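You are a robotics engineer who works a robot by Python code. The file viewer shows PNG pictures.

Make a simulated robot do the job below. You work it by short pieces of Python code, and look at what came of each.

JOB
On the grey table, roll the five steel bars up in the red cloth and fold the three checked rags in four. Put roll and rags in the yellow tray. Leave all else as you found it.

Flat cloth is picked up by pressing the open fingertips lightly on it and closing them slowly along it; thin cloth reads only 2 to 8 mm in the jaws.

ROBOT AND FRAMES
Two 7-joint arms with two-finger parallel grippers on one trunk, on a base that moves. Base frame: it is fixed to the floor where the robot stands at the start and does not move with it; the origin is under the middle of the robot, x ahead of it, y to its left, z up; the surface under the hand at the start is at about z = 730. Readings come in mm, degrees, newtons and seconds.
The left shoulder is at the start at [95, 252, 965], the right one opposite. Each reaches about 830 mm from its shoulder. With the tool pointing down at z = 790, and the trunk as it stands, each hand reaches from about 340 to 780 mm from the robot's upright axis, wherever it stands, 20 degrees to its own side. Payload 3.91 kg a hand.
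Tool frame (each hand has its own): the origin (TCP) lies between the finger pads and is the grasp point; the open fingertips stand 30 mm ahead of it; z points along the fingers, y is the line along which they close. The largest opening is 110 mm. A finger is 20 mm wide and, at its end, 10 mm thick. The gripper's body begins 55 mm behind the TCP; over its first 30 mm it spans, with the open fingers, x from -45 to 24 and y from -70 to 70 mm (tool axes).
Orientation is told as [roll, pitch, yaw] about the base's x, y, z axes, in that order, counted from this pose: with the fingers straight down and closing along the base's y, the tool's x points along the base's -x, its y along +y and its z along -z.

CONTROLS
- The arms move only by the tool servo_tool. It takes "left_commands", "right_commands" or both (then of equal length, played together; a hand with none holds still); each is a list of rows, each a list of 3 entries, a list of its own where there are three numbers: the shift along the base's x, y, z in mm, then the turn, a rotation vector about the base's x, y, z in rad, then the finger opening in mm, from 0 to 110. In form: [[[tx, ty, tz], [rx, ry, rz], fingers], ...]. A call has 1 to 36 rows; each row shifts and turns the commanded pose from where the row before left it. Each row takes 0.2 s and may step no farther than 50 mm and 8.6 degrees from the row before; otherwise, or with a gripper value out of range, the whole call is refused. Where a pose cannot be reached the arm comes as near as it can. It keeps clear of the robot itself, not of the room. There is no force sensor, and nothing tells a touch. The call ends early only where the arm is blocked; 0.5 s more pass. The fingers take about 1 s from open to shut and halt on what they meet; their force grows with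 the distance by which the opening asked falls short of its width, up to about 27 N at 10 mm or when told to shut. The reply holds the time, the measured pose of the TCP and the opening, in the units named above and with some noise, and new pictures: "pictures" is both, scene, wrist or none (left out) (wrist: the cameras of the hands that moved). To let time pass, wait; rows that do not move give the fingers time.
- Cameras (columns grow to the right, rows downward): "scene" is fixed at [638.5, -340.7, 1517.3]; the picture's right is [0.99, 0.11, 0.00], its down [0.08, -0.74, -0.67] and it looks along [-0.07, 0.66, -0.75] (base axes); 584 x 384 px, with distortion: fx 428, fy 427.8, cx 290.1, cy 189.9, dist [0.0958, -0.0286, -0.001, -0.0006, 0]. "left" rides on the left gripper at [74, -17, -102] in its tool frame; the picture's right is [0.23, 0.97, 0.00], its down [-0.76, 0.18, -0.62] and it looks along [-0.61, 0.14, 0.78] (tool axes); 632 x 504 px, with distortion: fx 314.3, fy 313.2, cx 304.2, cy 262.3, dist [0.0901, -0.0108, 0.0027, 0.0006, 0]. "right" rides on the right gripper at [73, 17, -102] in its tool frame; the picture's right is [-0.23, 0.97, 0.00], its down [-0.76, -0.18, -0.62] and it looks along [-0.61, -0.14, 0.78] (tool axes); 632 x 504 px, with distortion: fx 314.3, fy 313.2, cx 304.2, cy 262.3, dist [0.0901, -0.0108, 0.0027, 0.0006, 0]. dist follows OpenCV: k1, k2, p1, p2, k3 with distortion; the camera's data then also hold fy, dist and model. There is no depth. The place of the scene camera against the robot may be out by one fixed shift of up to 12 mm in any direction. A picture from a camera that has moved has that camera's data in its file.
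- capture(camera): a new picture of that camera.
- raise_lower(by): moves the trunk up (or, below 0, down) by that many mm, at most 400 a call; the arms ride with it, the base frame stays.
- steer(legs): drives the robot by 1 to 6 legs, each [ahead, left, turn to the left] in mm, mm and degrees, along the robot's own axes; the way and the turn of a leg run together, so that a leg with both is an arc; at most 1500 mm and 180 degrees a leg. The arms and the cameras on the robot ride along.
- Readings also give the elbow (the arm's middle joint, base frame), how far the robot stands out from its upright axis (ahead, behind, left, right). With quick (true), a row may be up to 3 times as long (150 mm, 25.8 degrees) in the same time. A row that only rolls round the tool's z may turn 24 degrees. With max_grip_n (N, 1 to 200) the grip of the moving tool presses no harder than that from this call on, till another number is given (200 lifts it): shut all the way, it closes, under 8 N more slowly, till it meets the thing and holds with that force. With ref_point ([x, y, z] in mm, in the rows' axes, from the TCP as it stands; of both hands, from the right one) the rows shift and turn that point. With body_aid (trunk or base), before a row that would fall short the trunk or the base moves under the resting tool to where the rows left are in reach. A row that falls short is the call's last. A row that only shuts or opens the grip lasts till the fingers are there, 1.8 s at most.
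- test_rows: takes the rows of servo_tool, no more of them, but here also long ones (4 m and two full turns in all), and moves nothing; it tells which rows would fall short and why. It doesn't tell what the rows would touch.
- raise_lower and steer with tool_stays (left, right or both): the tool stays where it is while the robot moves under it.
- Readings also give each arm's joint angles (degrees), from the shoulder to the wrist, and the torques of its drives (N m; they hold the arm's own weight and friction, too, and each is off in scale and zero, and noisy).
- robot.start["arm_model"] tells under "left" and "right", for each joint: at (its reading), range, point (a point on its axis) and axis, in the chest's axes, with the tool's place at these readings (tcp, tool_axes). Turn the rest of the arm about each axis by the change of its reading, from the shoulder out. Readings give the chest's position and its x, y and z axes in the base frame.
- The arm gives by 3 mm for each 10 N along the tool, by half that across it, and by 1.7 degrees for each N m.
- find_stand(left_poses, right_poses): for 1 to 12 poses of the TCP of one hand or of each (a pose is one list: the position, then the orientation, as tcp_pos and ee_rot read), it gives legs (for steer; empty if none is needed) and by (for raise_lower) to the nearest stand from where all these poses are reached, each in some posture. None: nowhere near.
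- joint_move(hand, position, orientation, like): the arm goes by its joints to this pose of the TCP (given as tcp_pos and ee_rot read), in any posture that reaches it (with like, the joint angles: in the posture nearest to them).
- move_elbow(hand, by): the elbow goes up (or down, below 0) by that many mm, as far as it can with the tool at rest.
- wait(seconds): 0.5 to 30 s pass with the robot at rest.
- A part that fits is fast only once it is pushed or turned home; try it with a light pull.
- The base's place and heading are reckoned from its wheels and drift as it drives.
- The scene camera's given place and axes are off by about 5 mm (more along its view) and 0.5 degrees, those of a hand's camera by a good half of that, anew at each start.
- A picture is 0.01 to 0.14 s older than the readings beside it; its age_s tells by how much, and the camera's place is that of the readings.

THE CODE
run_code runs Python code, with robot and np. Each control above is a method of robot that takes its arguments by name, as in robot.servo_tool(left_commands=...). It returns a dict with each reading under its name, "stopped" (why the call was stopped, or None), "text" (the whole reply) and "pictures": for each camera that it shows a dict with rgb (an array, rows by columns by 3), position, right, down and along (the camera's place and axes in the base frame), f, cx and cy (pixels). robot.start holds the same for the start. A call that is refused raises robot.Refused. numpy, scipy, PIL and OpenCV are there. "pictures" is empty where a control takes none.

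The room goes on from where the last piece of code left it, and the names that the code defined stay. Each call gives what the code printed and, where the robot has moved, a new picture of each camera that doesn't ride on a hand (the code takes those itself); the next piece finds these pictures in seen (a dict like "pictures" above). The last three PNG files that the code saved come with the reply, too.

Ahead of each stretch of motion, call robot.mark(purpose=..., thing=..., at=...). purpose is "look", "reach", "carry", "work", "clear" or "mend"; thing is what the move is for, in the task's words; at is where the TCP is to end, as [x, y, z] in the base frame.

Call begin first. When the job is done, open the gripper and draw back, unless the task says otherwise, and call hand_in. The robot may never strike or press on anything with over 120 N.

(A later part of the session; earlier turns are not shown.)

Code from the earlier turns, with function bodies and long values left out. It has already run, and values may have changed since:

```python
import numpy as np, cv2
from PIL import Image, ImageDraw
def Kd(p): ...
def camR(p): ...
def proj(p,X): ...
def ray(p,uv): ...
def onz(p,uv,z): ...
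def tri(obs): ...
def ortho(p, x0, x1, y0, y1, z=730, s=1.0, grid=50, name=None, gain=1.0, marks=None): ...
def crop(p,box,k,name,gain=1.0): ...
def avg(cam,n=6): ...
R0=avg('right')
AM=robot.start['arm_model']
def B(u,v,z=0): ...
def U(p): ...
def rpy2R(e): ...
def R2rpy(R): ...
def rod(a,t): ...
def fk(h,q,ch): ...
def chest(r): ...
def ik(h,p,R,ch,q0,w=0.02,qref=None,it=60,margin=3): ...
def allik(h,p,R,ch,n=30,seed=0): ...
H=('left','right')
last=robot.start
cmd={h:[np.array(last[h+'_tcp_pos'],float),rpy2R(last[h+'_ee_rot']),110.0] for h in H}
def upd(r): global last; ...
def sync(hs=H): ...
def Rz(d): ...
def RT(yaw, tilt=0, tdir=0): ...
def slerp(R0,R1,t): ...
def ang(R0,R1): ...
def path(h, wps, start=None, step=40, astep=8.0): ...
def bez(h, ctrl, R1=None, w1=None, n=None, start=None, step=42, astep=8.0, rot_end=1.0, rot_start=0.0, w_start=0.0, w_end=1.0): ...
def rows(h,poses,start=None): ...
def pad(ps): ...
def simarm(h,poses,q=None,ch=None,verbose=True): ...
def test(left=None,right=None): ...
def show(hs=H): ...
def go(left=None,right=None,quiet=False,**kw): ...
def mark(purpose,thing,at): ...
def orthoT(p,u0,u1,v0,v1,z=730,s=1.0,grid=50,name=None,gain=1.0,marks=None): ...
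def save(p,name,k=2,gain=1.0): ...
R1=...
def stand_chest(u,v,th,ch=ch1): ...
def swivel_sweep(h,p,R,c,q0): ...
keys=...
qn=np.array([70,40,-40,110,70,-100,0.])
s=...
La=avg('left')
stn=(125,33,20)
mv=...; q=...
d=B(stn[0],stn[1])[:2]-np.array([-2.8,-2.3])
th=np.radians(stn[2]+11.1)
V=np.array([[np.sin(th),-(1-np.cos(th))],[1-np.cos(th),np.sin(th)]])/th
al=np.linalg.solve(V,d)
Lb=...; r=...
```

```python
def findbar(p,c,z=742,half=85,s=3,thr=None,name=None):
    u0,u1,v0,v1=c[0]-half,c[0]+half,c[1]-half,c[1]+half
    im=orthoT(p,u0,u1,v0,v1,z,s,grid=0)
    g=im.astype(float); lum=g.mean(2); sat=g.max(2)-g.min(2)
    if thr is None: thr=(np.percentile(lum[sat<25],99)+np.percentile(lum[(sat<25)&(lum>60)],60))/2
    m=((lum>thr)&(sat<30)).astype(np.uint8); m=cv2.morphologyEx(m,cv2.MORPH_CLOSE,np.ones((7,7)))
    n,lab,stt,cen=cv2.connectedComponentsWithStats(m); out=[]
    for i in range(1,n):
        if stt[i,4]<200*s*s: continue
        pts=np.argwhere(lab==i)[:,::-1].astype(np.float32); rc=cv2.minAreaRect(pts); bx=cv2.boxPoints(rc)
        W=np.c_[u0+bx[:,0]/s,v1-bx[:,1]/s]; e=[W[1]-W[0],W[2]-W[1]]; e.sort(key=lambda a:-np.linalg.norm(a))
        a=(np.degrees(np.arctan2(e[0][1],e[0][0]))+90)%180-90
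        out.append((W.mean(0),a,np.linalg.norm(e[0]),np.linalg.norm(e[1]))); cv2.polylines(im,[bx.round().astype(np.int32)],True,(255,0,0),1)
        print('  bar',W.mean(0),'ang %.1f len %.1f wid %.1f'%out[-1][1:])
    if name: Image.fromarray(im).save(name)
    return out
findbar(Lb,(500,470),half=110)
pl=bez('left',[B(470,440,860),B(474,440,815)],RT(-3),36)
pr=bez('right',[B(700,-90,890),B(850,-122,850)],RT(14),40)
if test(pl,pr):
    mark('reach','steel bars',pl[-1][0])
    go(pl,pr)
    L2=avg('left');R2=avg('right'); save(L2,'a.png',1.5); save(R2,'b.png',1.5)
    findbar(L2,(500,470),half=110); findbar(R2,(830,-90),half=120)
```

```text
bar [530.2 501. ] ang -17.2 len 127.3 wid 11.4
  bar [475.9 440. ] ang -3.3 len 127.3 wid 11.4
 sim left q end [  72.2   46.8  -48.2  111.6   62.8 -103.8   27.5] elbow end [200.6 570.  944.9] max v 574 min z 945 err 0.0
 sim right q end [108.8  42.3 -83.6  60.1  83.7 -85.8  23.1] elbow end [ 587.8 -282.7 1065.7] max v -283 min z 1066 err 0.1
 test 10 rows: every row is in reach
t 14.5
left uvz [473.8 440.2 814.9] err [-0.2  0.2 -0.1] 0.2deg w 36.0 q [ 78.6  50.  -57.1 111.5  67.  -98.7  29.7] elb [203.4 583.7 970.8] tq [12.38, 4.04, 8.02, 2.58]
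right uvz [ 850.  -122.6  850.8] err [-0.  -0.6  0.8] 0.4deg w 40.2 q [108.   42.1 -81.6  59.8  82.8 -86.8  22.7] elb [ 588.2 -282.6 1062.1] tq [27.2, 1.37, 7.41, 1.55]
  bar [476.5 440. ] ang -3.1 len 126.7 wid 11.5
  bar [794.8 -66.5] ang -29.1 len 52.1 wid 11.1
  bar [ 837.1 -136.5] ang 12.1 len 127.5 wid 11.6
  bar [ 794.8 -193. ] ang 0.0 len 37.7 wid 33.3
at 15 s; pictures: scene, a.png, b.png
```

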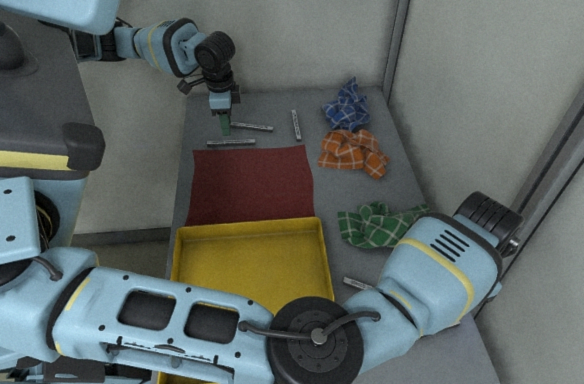

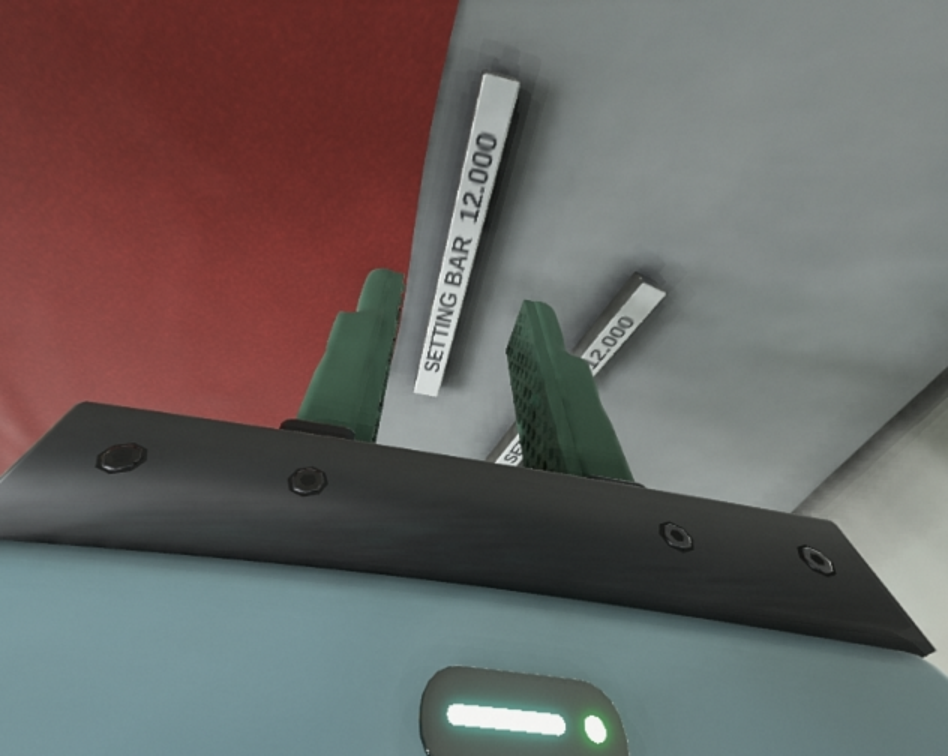

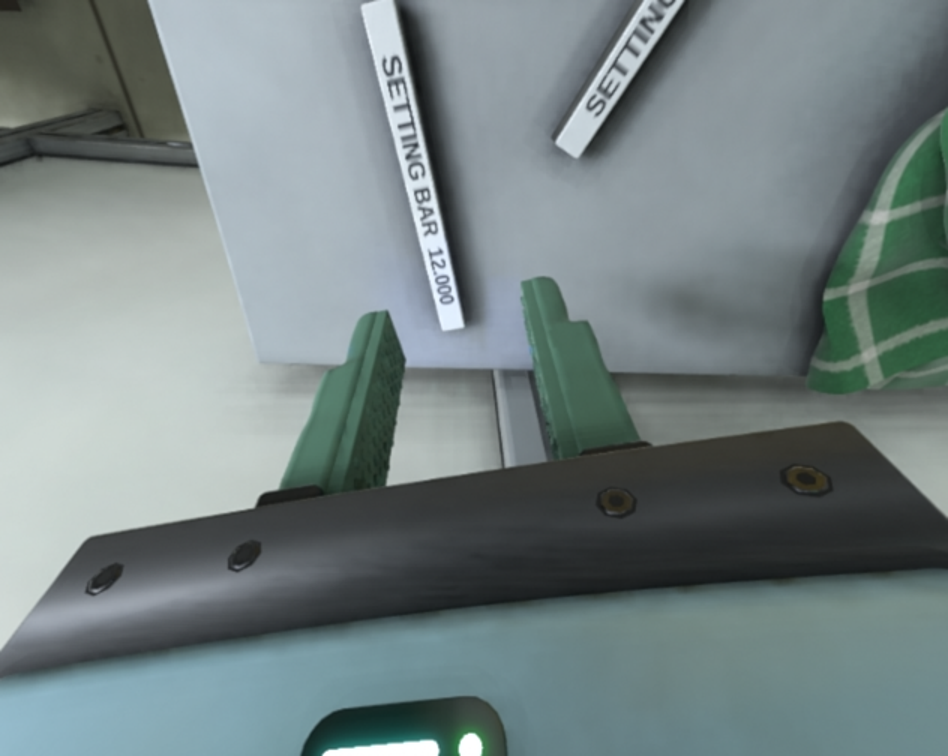

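```python
pl=path('left',[(B(476.3,440,778),RT(-3.2),24),(B(476.3,440,763.5),None,24,1)])
pr=path('right',[(B(837.1,-136.5,780),RT(12.1),26),(B(837.1,-136.5,763.5),None,26,1)])
mark('reach','steel bars',pl[-1][0])
go(pl,pr)
L3=avg('left');R3=avg('right')
go(path('left',[(None,None,0)]),path('right',[(None,None,0)]))
L4=avg('left');R4=avg('right')
Image.fromarray(np.vstack([np.hstack([L3['rgb'][:340],R3['rgb'][:340]]),np.hstack([L4['rgb'][:340],R4['rgb'][:340]])])).save('a.png')
```

```text
t 16.2
left uvz [476.5 439.7 763.3] err [ 0.2 -0.3 -0.2] 0.2deg w 24.0 q [ 74.5  48.3 -59.5 107.   62.  -93.   27.5] elb [200.3 573.9 952.1] tq [13.27, 3.75, 7.76, 2.93]
right uvz [ 837.8 -136.9  770.5] err [ 0.7 -0.4  7. ] 0.2deg w 26.4 q [100.5  42.8 -83.4  59.1  81.3 -77.9  23.9] elb [ 579.2 -288.  1028.9] tq [17.09, 0.79, 5.04, 0.7]
t 17.0
left uvz [476.9 439.5 763.5] err [ 0.6 -0.5  0. ] 0.2deg w 11.4 q [ 74.5  48.4 -59.5 107.1  62.  -92.9  27.6] elb [200.3 573.9 952.1] tq [12.8, 3.77, 7.88, 2.73]
right uvz [ 838.4 -136.6  770.6] err [ 1.3 -0.1  7.1] 0.4deg w 0.0 q [100.6  42.8 -83.4  59.3  81.  -77.8  24.2] elb [ 578.8 -288.7 1029.1] tq [14.65, 0.48, 4.64, 1.69]
at 17 s; pictures: scene, a.png
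```

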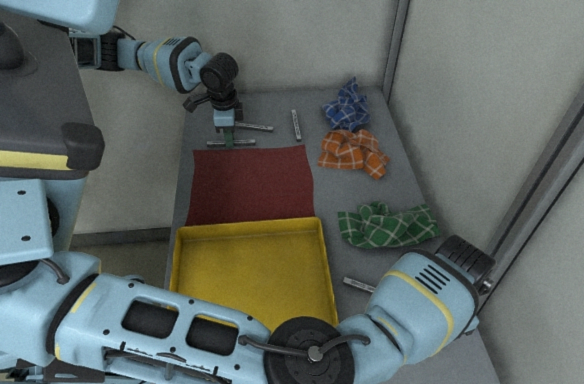

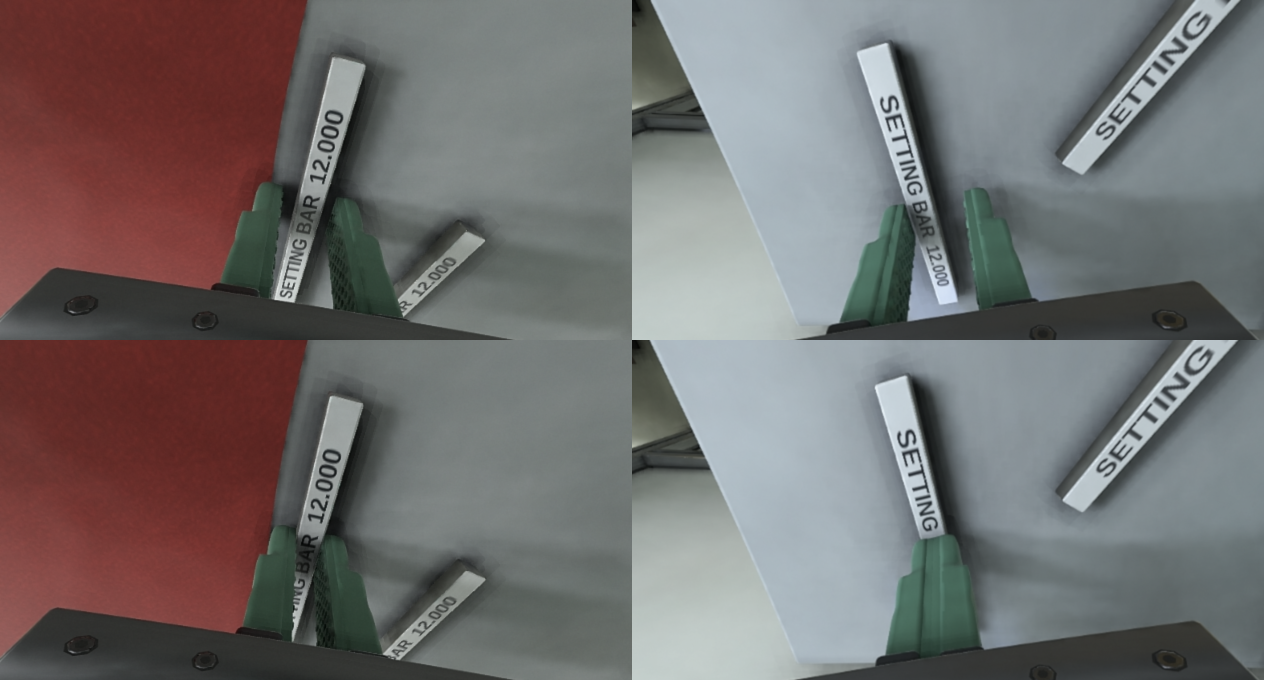

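```python
def tippts(h,r,w=None):
    p=np.array(r[h+'_tcp_pos']);R=rpy2R(r[h+'_ee_rot']); w=r[h+'_width'] if w is None else w
    return np.array([p+R@np.array([x,s*w/2,30]) for s in(-1,1) for x in (-10,10)])
def overlay(p,pts,box,k):
    im=np.array(crop(p,box,k,'tmp.jpg'))
    for uv in proj(p,pts): cv2.drawMarker(im,(int((uv[0]+.5-box[0])*k),int((uv[1]+.5-box[1])*k)),(255,0,0),cv2.MARKER_CROSS,12,1)
    return im
a=overlay(L3,tippts('left',last,24),(220,150,400,290),4);b=overlay(R3,tippts('right',last,26.4),(220,150,400,290),4)
c=overlay(L4,tippts('left',last),(220,150,400,290),4);d=overlay(R4,tippts('right',last),(220,150,400,290),4)
Image.fromarray(np.vstack([np.hstack([a,b]),np.hstack([c,d])])).save('a.png')
for z in (742,740):
    print(z); findbar(R2,(830,-90),z,half=120);findbar(R3,(830,-90),z,half=120); findbar(R4,(830,-90),z,half=120);findbar(L3,(480,440),z)
for h,p in (('left',L4),('right',R4)):
    R=rpy2R(last[h+'_ee_rot']); print(R.T@(p['position']-np.array(last[h+'_tcp_pos'])))
```

```text
742
  bar [794.8 -66.5] ang -29.1 len 52.1 wid 11.1
  bar [ 837.1 -136.5] ang 12.1 len 127.5 wid 11.6
  bar [ 794.8 -193. ] ang 0.0 len 37.7 wid 33.3
  bar [790.9 -65. ] ang -29.3 len 60.1 wid 11.2
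  bar [ 876.7 -135.1] ang 11.3 len 42.4 wid 11.5
  bar [ 805.  -150.6] ang 12.1 len 63.5 wid 11.2
  bar [ 838.2 -183.2] ang 0.0 len 151.0 wid 53.0
  bar [791.6 -65.4] ang -29.3 len 58.7 wid 11.2
  bar [ 800.4 -144.7] ang 12.6 len 55.5 wid 11.1
  bar [ 839.2 -184.8] ang 0.0 len 150.3 wid 49.7
  bar [507.3 507.5] ang -16.9 len 38.8 wid 11.3
  bar [437.6 442.3] ang -3.0 len 49.3 wid 10.9
  bar [507.  438.7] ang -3.4 len 42.0 wid 11.6
740
  bar [795.  -65.9] ang -29.2 len 52.6 wid 11.1
  bar [ 837.7 -136.7] ang 12.1 len 128.7 wid 11.7
  bar [ 794.2 -193.3] ang 0.0 len 36.3 wid 32.7
  bar [791.5 -64. ] ang -29.2 len 60.8 wid 11.4
  bar [ 879. -135.] ang 11.2 len 42.3 wid 11.7
  bar [ 805.6 -150.9] ang 12.2 len 64.4 wid 11.4
  bar [ 839.3 -183.3] ang 0.0 len 153.3 wid 52.7
  bar [792.  -64.2] ang -29.2 len 59.8 wid 11.4
  bar [ 801.2 -144.8] ang 12.5 len 56.8 wid 11.3
  bar [ 840.3 -185. ] ang 0.0 len 152.7 wid 49.3
  bar [509.  508.7] ang -16.9 len 39.3 wid 11.4
  bar [438.2 442.4] ang -3.3 len 50.2 wid 11.1
  bar [508.6 438.8] ang -2.9 len 42.7 wid 11.8
[  74.   -16.8 -103.2]
[  72.2   17.1 -101.5]
at 17 s; pictures: a.png
```

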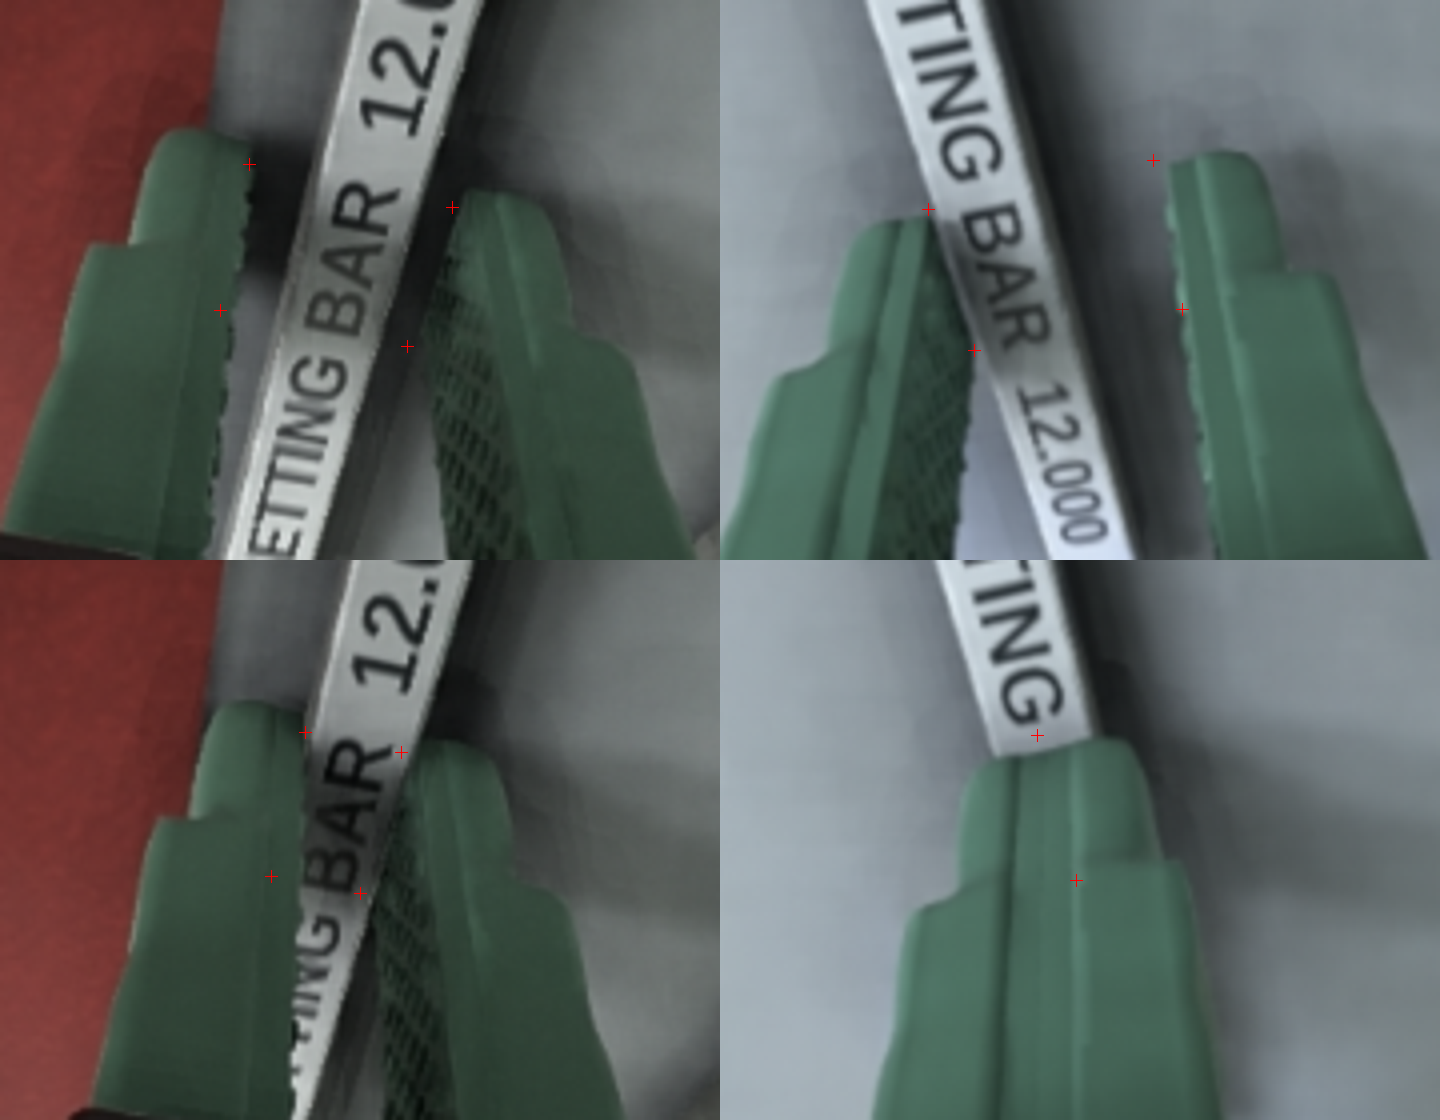

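```python
pr=path('right',[(B(836.3,-137,779),RT(12.5),0,1),(None,None,30,2),(None,None,30,1),(B(836.3,-137,761.5),None,30,2),(None,None,30,1),(None,None,0,1)])
mark('mend','steel bar',pr[-1][0])
go(None,pr)
R5=avg('right'); save(R5,'a.png',1.5); findbar(R5,(800,-90),740,half=120)
```

```text
t 19.5
right uvz [ 836.9 -136.9  761.1] err [ 0.6  0.1 -0.4] 0.3deg w 11.4 q [ 99.3  42.7 -82.7  59.   81.  -77.1  23.2] elb [ 577.8 -288.9 1024. ] tq [26.46, 1.71, 7.2, 0.81]
  bar [790.7 -63.5] ang -29.3 len 62.5 wid 11.4
  bar [ 800.  -144.3] ang 12.6 len 58.2 wid 11.3
  bar [ 838.  -185.2] ang 0.0 len 152.0 wid 49.0
at 20 s; pictures: scene, a.png
```

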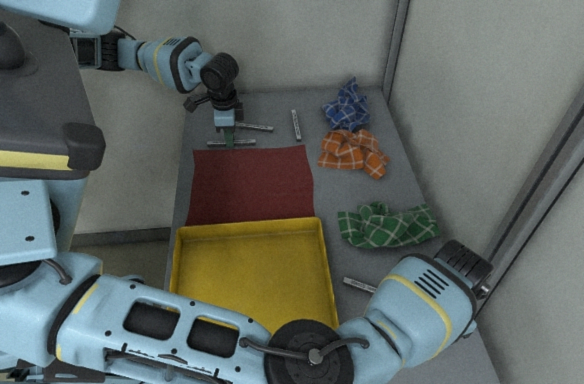

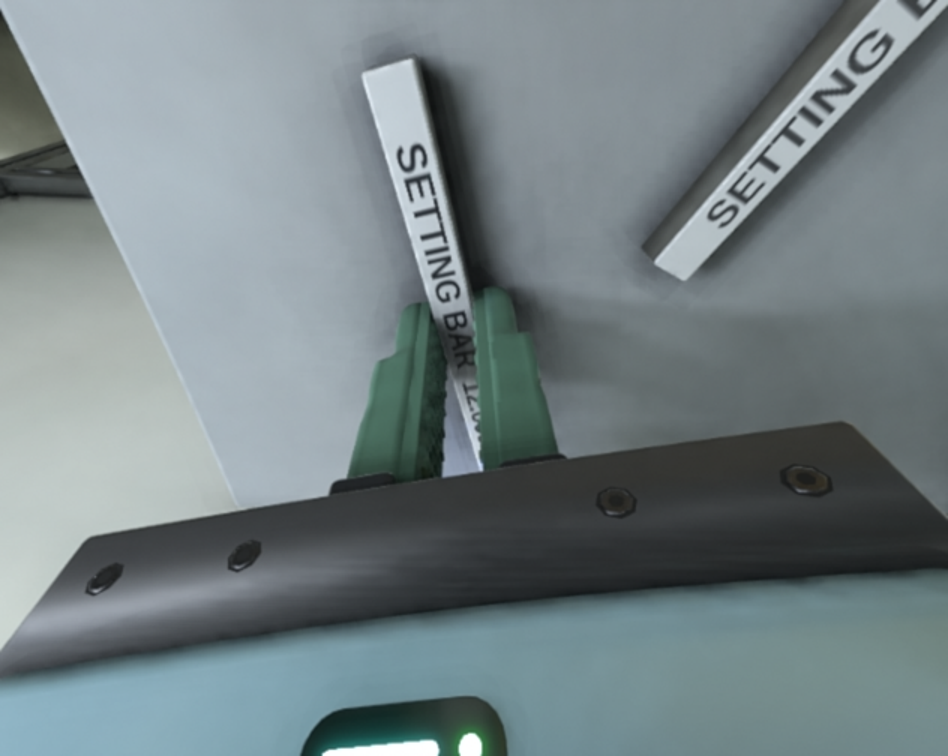

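```python
pl=bez('left',[B(476.3,440,790),B(522.3,472.2,790),B(522.3,472.2,780)],RT(-17.2),step=22)
pr=bez('right',[B(836.3,-137,792),B(777,-20.4,792),B(777,-20.4,780)],RT(-29.3),step=30,rot_start=0.15)
ps=pad({'left':pl,'right':pr}); pl,pr=ps['left'],ps['right']
pl+=path('left',[(None,None,None,1),(B(522.3,472.2,763.7),None,None,2),(None,None,None,1),(None,None,19,1)],start=pl[-1])
pr+=path('right',[(None,None,None,1),(B(777,-20.4,761.7),None,None,2),(None,None,None,1),(None,None,19,1)],start=pr[-1])
if test(pl,pr):
    mark('carry','steel bars',pl[-1][0])
    go(pl,pr)
    L5=avg('left');R5=avg('right')
    Image.fromarray(np.hstack([L5['rgb'][:340],R5['rgb'][:340]])).save('a.png')
    findbar(L5,(520,490),740,half=100);findbar(R5,(770,-30),740,half=100)
```

```text
sim left q end [ 79.9  44.7 -60.9  94.6  63.4 -91.4   5.8] elbow end [228.8 567.7 959.8] max v 578 min z 960 err 0.1
 sim right q end [ 98.4  36.4 -82.9  72.7  75.6 -80.1  85.3] elbow end [ 584.4 -254.  1012. ] max v -254 min z 1012 err 0.1
 test 12 rows: every row is in reach
t 22.8
left uvz [522.8 471.8 763.5] err [ 0.5 -0.4 -0.2] 0.2deg w 19.5 q [ 79.5  44.5 -60.5  94.5  62.9 -91.5   5.7] elb [228.3 566.5 958. ] tq [13.76, 3.87, 8.22, 3.11]
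right uvz [777.5 -20.2 761.8] err [0.5 0.2 0.1] 0.2deg w 19.5 q [ 99.4  36.3 -84.7  72.3  76.9 -79.1  85.1] elb [ 585.8 -253.5 1016. ] tq [26.22, 1.02, 8.66, 1.42]
  bar [490.6 516. ] ang -17.0 len 39.5 wid 11.6
  bar [485.7 483.2] ang -17.2 len 47.7 wid 11.1
  bar [552.3 462.9] ang -15.6 len 45.6 wid 11.3
  bar [738.1   2.9] ang -29.4 len 42.5 wid 10.8
  bar [739.8 -34.4] ang -29.5 len 74.5 wid 10.7
  bar [811.9 -38.2] ang -29.9 len 45.4 wid 11.1
  bar [ 748.7 -101.5] ang 0.0 len 90.7 wid 56.3
at 23 s; pictures: scene, a.png
```

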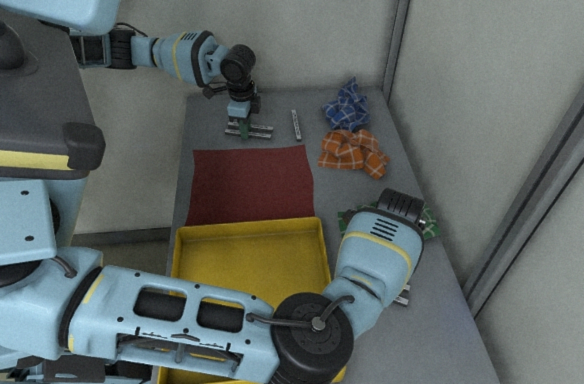

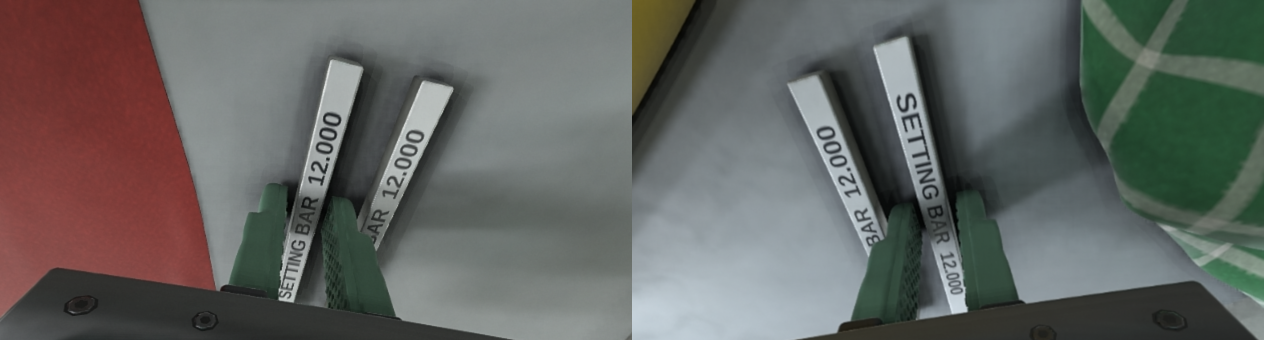

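```python
pl=path('left',[(B(522.3,472.2,792),None,19,1)]); pl+=bez('left',[B(590,495,815),B(659,501,805)],RT(-88.5),32,start=pl[-1])
pr=path('right',[(B(777,-20.4,783),None,19,2),(B(769.6,-33.6,783),None,60,2),(None,None,None,2),(B(769.6,-33.6,761.5),None,None,2),(None,None,None,1),(None,None,30,3),(None,None,0,2)])
if test(pl,pr):
    mark('reach','steel bars',pl[-1][0])
    go(pl,pr)
    L6=avg('left');R6=avg('right')
    Image.fromarray(np.hstack([L6['rgb'][:400],R6['rgb'][:400]])).save('a.png')
    findbar(L6,(620,490),740,half=100);findbar(R6,(770,-30),740,half=100)
```

```text
sim left q end [ 99.1  24.3 -68.4  52.1  67.8 -88.8 -83.4] elbow end [ 350.9  500.6 1012.9] max v 572 min z 969 err 0.0
 sim right q end [ 98.9  39.2 -84.8  76.2  76.6 -79.   86.3] elbow end [ 581.7 -269.4 1017.2] max v -256 min z 1017 err 0.1
 test 14 rows: every row is in reach
t 35.9
left uvz [659.4 501.4 805.3] err [0.4 0.4 0.3] 0.2deg w 32.4 q [ 99.   24.3 -68.   51.9  67.6 -88.9 -83.7] elb [ 350.8  500.5 1011.9] tq [19.42, 0.62, 6.08, 2.38]
right uvz [770.2 -33.4 761.5] err [0.6 0.2 0. ] 0.1deg w 23.4 q [ 98.4  39.1 -83.8  76.   76.1 -79.5  86. ] elb [ 580.7 -269.  1014.9] tq [25.96, 1.09, 8.45, 1.38]
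  bar [665.4 499.4] ang -89.2 len 127.7 wid 11.3
  bar [558.9 499.4] ang -16.8 len 84.3 wid 11.1
  bar [554.4 466.3] ang -17.0 len 75.0 wid 11.1
  bar [734.2 -12.1] ang -29.4 len 49.8 wid 22.6
  bar [798.7 -58.5] ang -32.9 len 49.2 wid 35.2
  bar [ 744.  -107.8] ang 0.0 len 78.0 wid 43.7
at 36 s; pictures: scene, a.png
```

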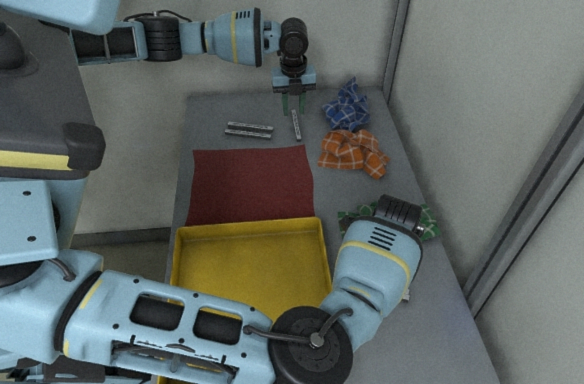

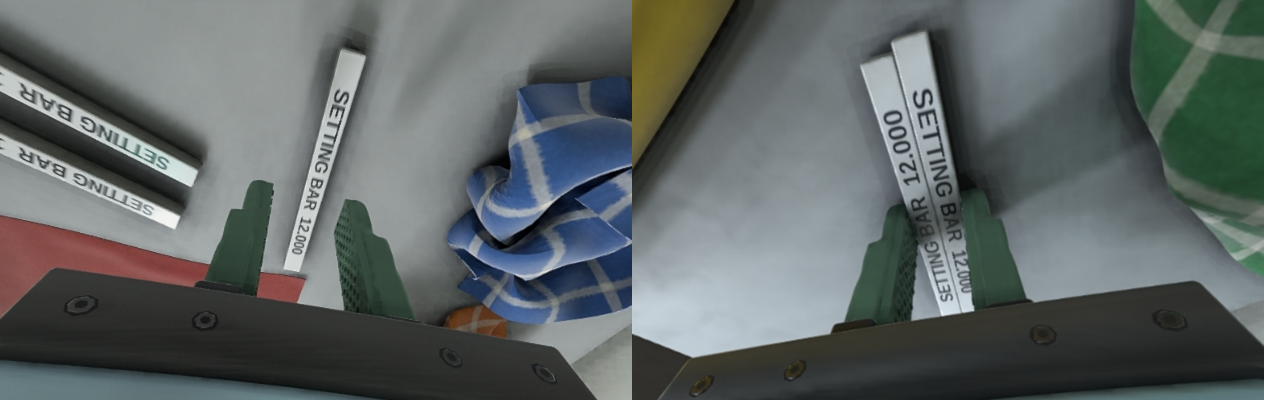

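```python
pl=path('left',[(B(665,499.2,790),RT(-89.2),30,1),(None,None,None,1),(B(665,499.2,763.5),None,None,2),(None,None,None,1),(None,None,0,1)])
mark('reach','steel bar',pl[-1][0]); go(pl)
assert 9<last['left_width']<14
pl=bez('left',[B(665,499.2,795),B(542,532.6,795),B(542,532.6,782)],RT(-17),rot_start=0.12,rot_end=0.92)
pl+=path('left',[(None,None,None,1),(B(542,532.6,763.7),None,None,2),(None,None,None,1),(None,None,19,1)],start=pl[-1])
if test(pl):
    mark('carry','steel bar',pl[-1][0]); go(pl)
    L7=avg('left',3); save(L7,'a.png',1.5); findbar(L7,(520,500),740,half=100)
```

```text
t 37.9
left uvz [665.3 499.1 763. ] err [ 0.3 -0.1 -0.5] 0.2deg w 11.4 q [ 96.7  20.4 -68.4  44.1  66.1 -83.9 -87.8] elb [360.2 480.2 996.9] tq [19.75, 0.36, 5.34, 2.68]
 sim left q end [ 81.9  44.3 -58.7  82.7  64.2 -89.9  -5.3] elbow end [235.7 568.6 967.4] max v 572 min z 967 err 0.0
 test 17 rows: every row is in reach
t 41.6
left uvz [542.4 532.7 763.3] err [ 0.4  0.1 -0.4] 0.2deg w 19.5 q [ 82.7  44.6 -60.1  82.5  65.  -89.1  -5.2] elb [236.2 570.  970. ] tq [14.82, 4.19, 7.76, 2.91]
  bar [502.6 544.3] ang -17.4 len 49.3 wid 11.0
  bar [575.5 522.5] ang -16.1 len 36.3 wid 10.9
  bar [527.3 505.6] ang -17.1 len 114.7 wid 10.9
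  bar [519.3 473.9] ang -17.1 len 116.2 wid 11.4
at 42 s; pictures: scene, a.png
```

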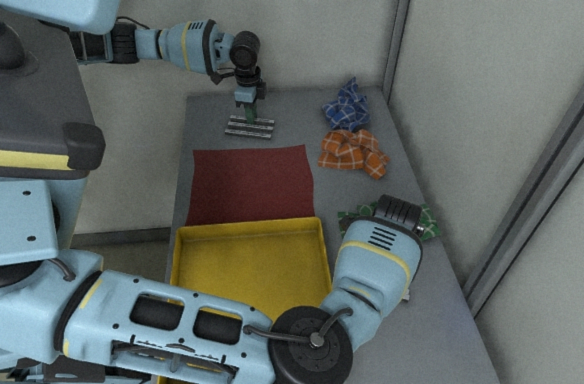

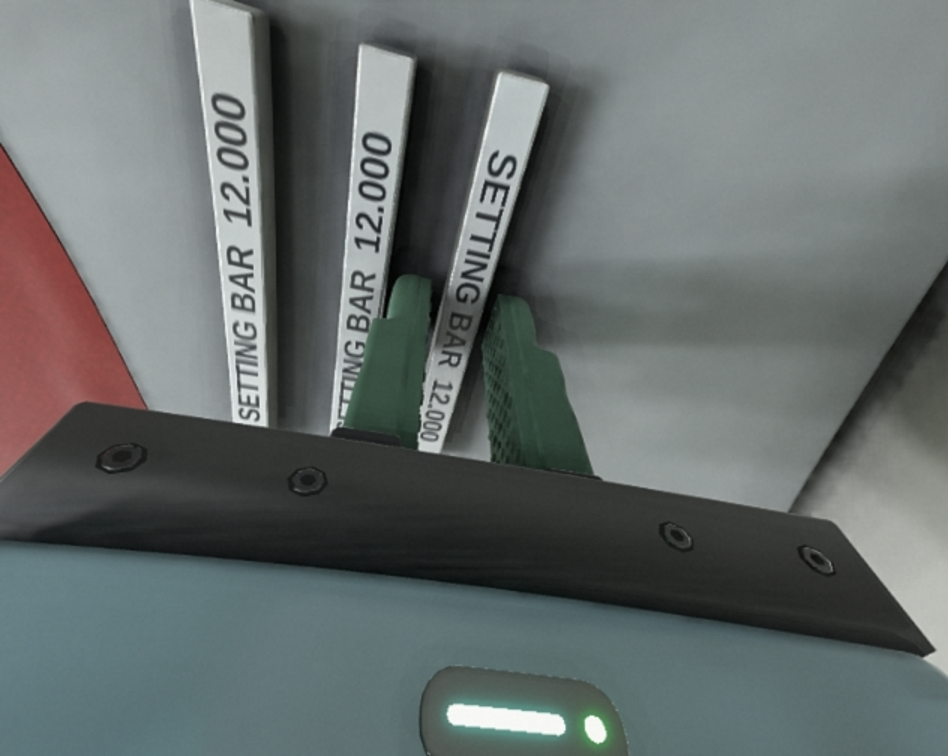

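```python
pl=path('left',[(B(542,532.6,785),None,19,2),(B(532.6,502.6,785),None,94,3),(None,None,None,2),(B(532.6,502.6,762),None,None,2),(None,None,None,1),(None,None,42,5),(None,None,0,2)])
mark('reach','three steel bars',pl[-1][0]); go(pl)
assert 32<last['left_width']<38
pl=bez('left',[B(532.6,502.6,800),B(560,380,815),B(569,287,810),B(569,287,790)],RT(-90),rot_start=0.1,rot_end=0.92,step=35)
if test(pl):
    mark('carry','three steel bars',B(569,287,765)); go(pl)
    L8=avg('left',3); save(L8,'a.png',1.5); orthoT(L8,380,750,120,450,z=730,s=2.5,name='b.png')
```

```text
t 55.9
left uvz [532.9 502.5 761.3] err [ 0.3 -0.1 -0.7] 0.2deg w 35.1 q [ 80.7  44.6 -59.9  88.5  63.8 -90.2   0.1] elb [231.8 567.6 963. ] tq [14.62, 3.69, 7.87, 2.64]
 sim left q end [ 90.2  23.3 -73.5  93.8  63.9 -95.4 -44.1] elbow end [336.  488.8 964.1] max v 570 min z 964 err 0.0
 test 12 rows: every row is in reach
t 58.7
left uvz [569.3 286.7 788.4] err [ 0.3 -0.3 -1.6] 0.3deg w 35.1 q [ 90.8  23.3 -74.5  93.6  64.3 -94.9 -43.9] elb [337.4 488.6 965.9] tq [17.74, -0.49, 9.57, 3.52]
at 59 s; pictures: scene, a.png, b.png
```

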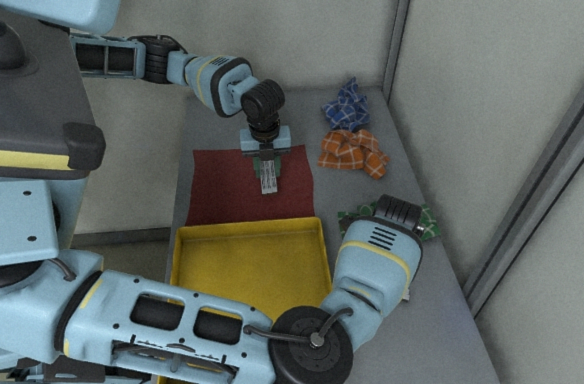

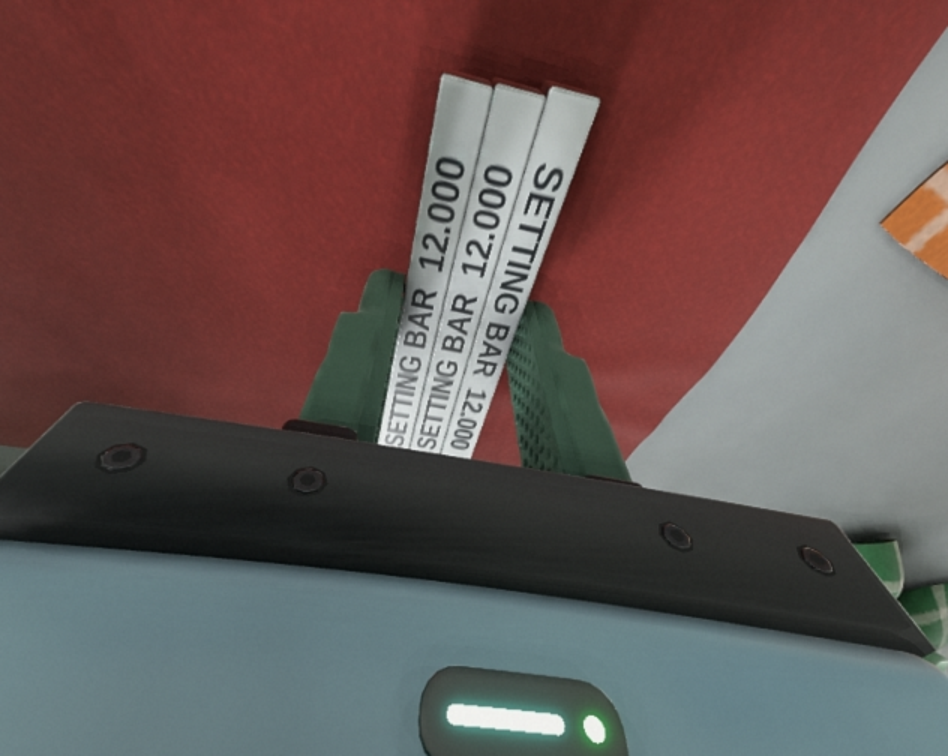

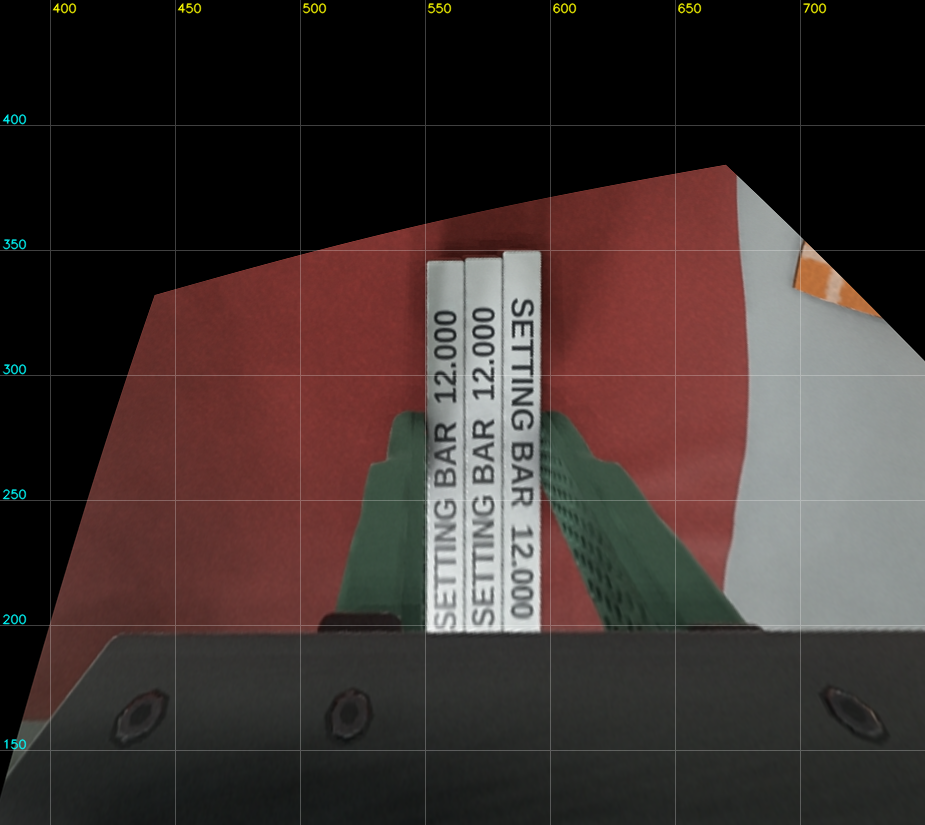

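```python
pl=path('left',[(B(569,287,770),None,None,2),(B(569,287,764.5),None,None,1),(None,None,None,1)])
go(pl)
L9=avg('left',2)
go(path('left',[(None,None,46,1)]))
L10=avg('left',2)
Image.fromarray(np.hstack([L9['rgb'][:340],L10['rgb'][:340]])).save('a.png')
findbar(L9,(569,300),742);findbar(L10,(569,300),742)
```

```text
t 61.7
left uvz [569.8 287.4 762.3] err [ 0.8  0.4 -2.2] 0.2deg w 35.1 q [ 88.7  23.  -75.6  91.5  62.2 -92.2 -45.1] elb [333.7 485.3 955.9] tq [17.18, -1.51, 9.34, 3.72]
t 62.3
left uvz [569.8 287.  764.8] err [ 0.8 -0.   0.3] 0.2deg w 46.2 q [ 88.9  23.  -75.5  91.6  62.4 -92.4 -45. ] elb [333.7 485.3 955.9] tq [15.56, -0.51, 7.75, 2.96]
  bar [576.4 317.9] ang 78.9 len 48.6 wid 21.8
  bar [568.8 265.3] ang -90.0 len 57.3 wid 34.3
  bar [568.5 289. ] ang -90.0 len 110.7 wid 34.3
at 62 s; pictures: scene, a.png
```

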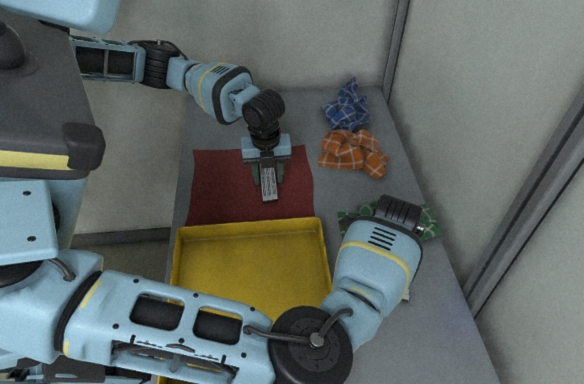

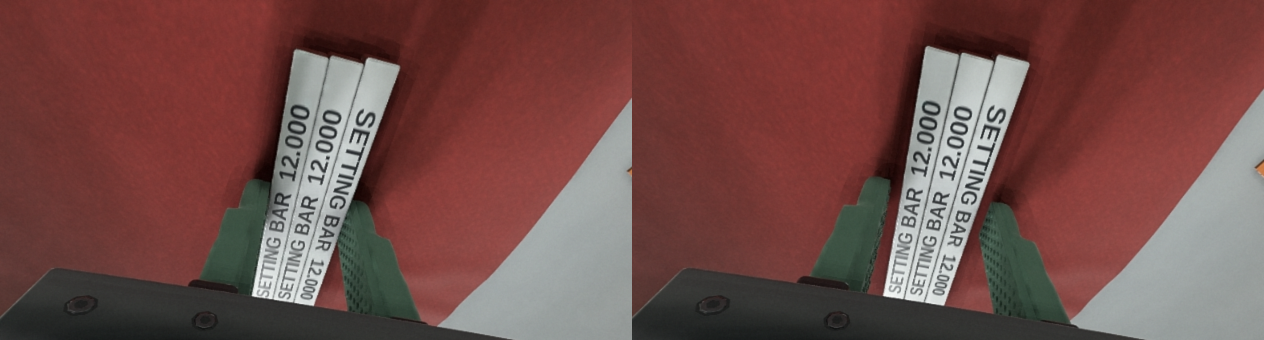

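```python
pl=bez('left',[B(569,287,812),B(640,390,825),B(650,400,815)],RT(-90),30,n=7,w_start=0.4)
pr=bez('right',[B(769.6,-33.6,850),B(660,120,865),B(569,287,850),B(569,287,805)],RT(90),rot_start=0.08,rot_end=0.92,step=35)
if test(pl,pr):
    mark('carry','two steel bars',B(569,287,775)); go(pl,pr)
    L11=avg('left',3);R7=avg('right',3); Image.fromarray(np.hstack([L11['rgb'][:380],R7['rgb'][:380]])).save('a.png')
    a=orthoT(R7,480,720,150,420,z=741,s=2.5,grid=20);b=orthoT(L11,520,760,200,470,z=729,s=2.5,grid=20); Image.fromarray(np.hstack([a,b])).save('b.png')
```

```text
sim left q end [ 98.1  22.6 -71.2  68.   68.3 -92.1 -67.6] elbow end [ 355.2  491.4 1005. ] max v 500 min z 966 err 0.0
 sim right q end [105.6  -4.7 -92.   68.   77.8 -84.3   3.1] elbow end [ 556.   -19.1 1032. ] max v -19 min z 1026 err 0.0
 test 18 rows: every row is in reach
t 68.4
left uvz [650.6 400.4 814.3] err [ 0.6  0.4 -0.7] 0.2deg w 30.0 q [ 97.7  22.4 -70.2  67.8  67.7 -92.5 -68. ] elb [ 354.9  490.5 1003. ] tq [18.6, 0.14, 7.27, 2.57]
right uvz [569.6 286.5 803.1] err [ 0.6 -0.5 -1.9] 0.1deg w 23.4 q [105.7  -4.7 -92.3  68.   77.9 -84.    3. ] elb [ 555.7  -19.3 1032. ] tq [26.9, -2.32, 8.51, 1.32]
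at 68 s; pictures: scene, a.png, b.png
```

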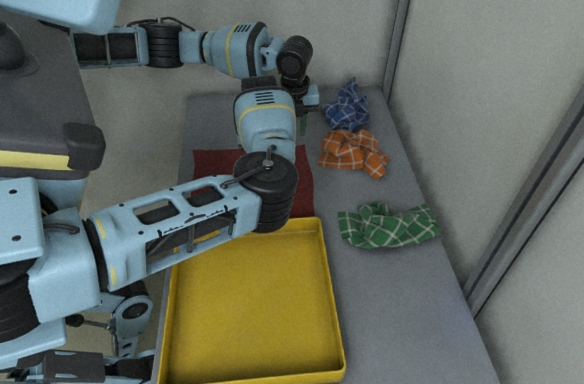

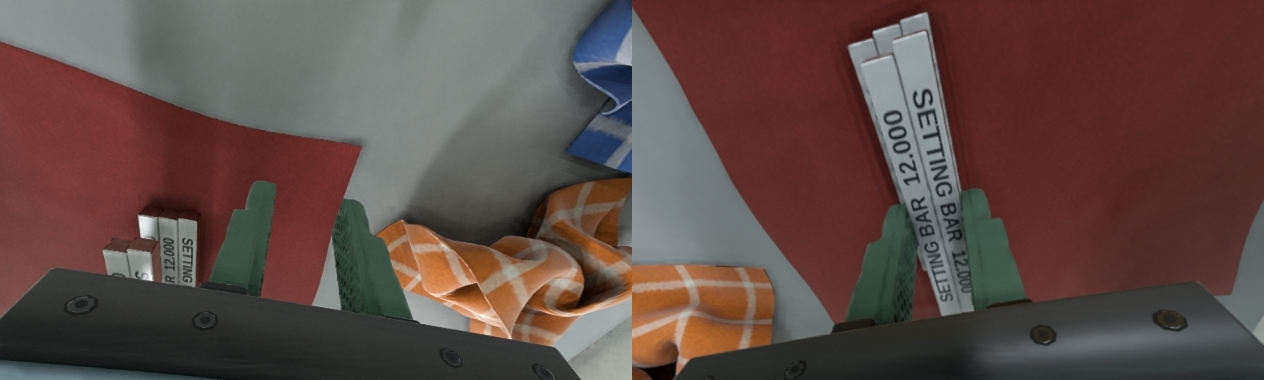

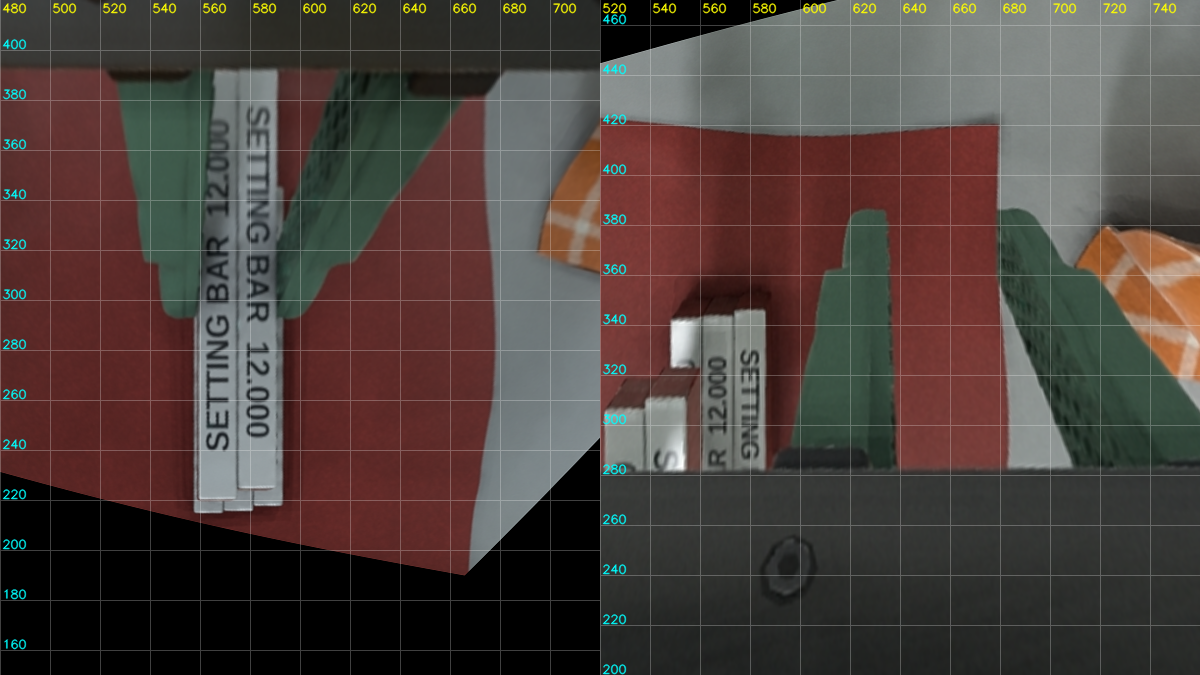

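```python
pr=path('right',[(B(574.7,281.5,790),RT(90.3),None,2),(None,None,None,1),(B(574.7,281.5,776),None,None,2),(None,None,None,1)])
go(None,pr)
go(None,path('right',[(None,None,34,1)]))
R8=avg('right',3); L12=avg('left',3)
Image.fromarray(np.hstack([L12['rgb'][:380],R8['rgb'][:380]])).save('a.png')
```

```text
t 72.1
right uvz [575.  281.4 774.9] err [ 0.3 -0.1 -1.1] 0.2deg w 23.4 q [103.1  -4.5 -93.5  65.9  76.2 -81.7   0.8] elb [ 553.3  -21.9 1017. ] tq [27.97, -2.33, 9.22, 2.26]
t 73.1
right uvz [575.2 281.2 776.4] err [ 0.5 -0.3  0.4] 0.2deg w 34.5 q [103.1  -4.5 -93.4  66.   76.2 -81.8   0.8] elb [ 553.3  -21.9 1017. ] tq [25.46, -2.35, 7.87, 1.76]
at 73 s; pictures: scene, a.png
```

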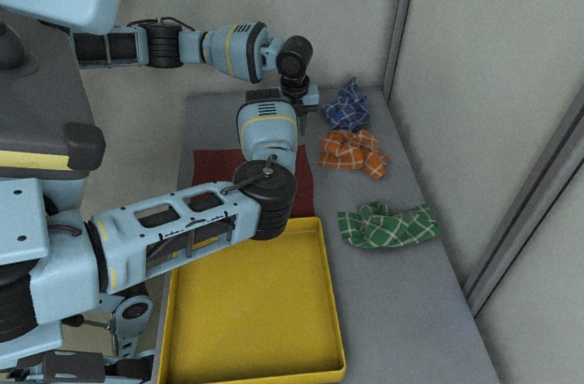

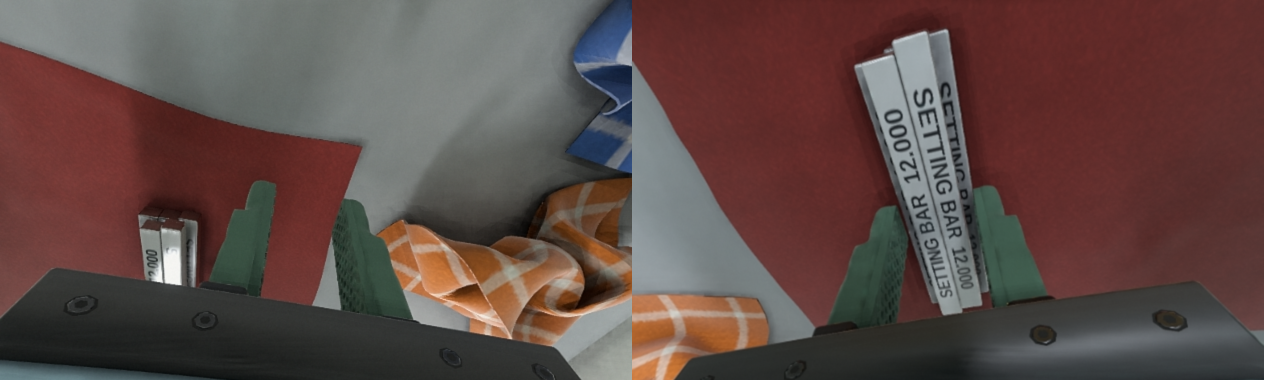

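```python
pr=bez('right',[B(574.7,281.5,815),B(640,200,812),B(657,182,800)],RT(90),30,step=32,w_start=0.5)
pl=path('left',[(B(659,386,785),None,30,len(pr))])
if test(pl,pr):
    mark('reach','far edge of the red cloth',B(657,182,760)); go(pl,pr)
    L13=avg('left',3);R9=avg('right',3); Image.fromarray(np.hstack([L13['rgb'][:380],R9['rgb'][:380]])).save('a.png')
    a=orthoT(R9,520,760,90,360,z=729,s=2.5,grid=20,gain=1.3);b=orthoT(L13,520,760,200,470,z=729,s=2.5,grid=20); Image.fromarray(np.hstack([a,b])).save('b.png')
```

```text
sim left q end [ 96.1  19.  -71.5  63.2  66.  -89.2 -68.6] elbow end [363.2 472.7 991.5] max v 487 min z 991 err 0.1
 sim right q end [106.   13.2 -91.3  76.3  78.6 -82.9  -6.6] elbow end [ 592.8 -116.7 1033.9] max v -33 min z 1031 err 0.0
 test 5 rows: every row is in reach
t 74.9
left uvz [659.6 386.9 784.6] err [ 0.6  0.9 -0.4] 0.2deg w 30.0 q [ 95.9  18.9 -71.3  62.8  65.9 -89.1 -69. ] elb [363.5 472.5 991. ] tq [18.7, -0.68, 7.06, 2.42]
right uvz [657.5 181.6 799.4] err [ 0.5 -0.4 -0.6] 0.2deg w 30.0 q [105.7  13.3 -91.1  76.3  78.3 -82.8  -6.8] elb [ 592.5 -117.4 1033. ] tq [26.41, -1.03, 8.62, 1.12]
at 75 s; pictures: scene, a.png, b.png
```

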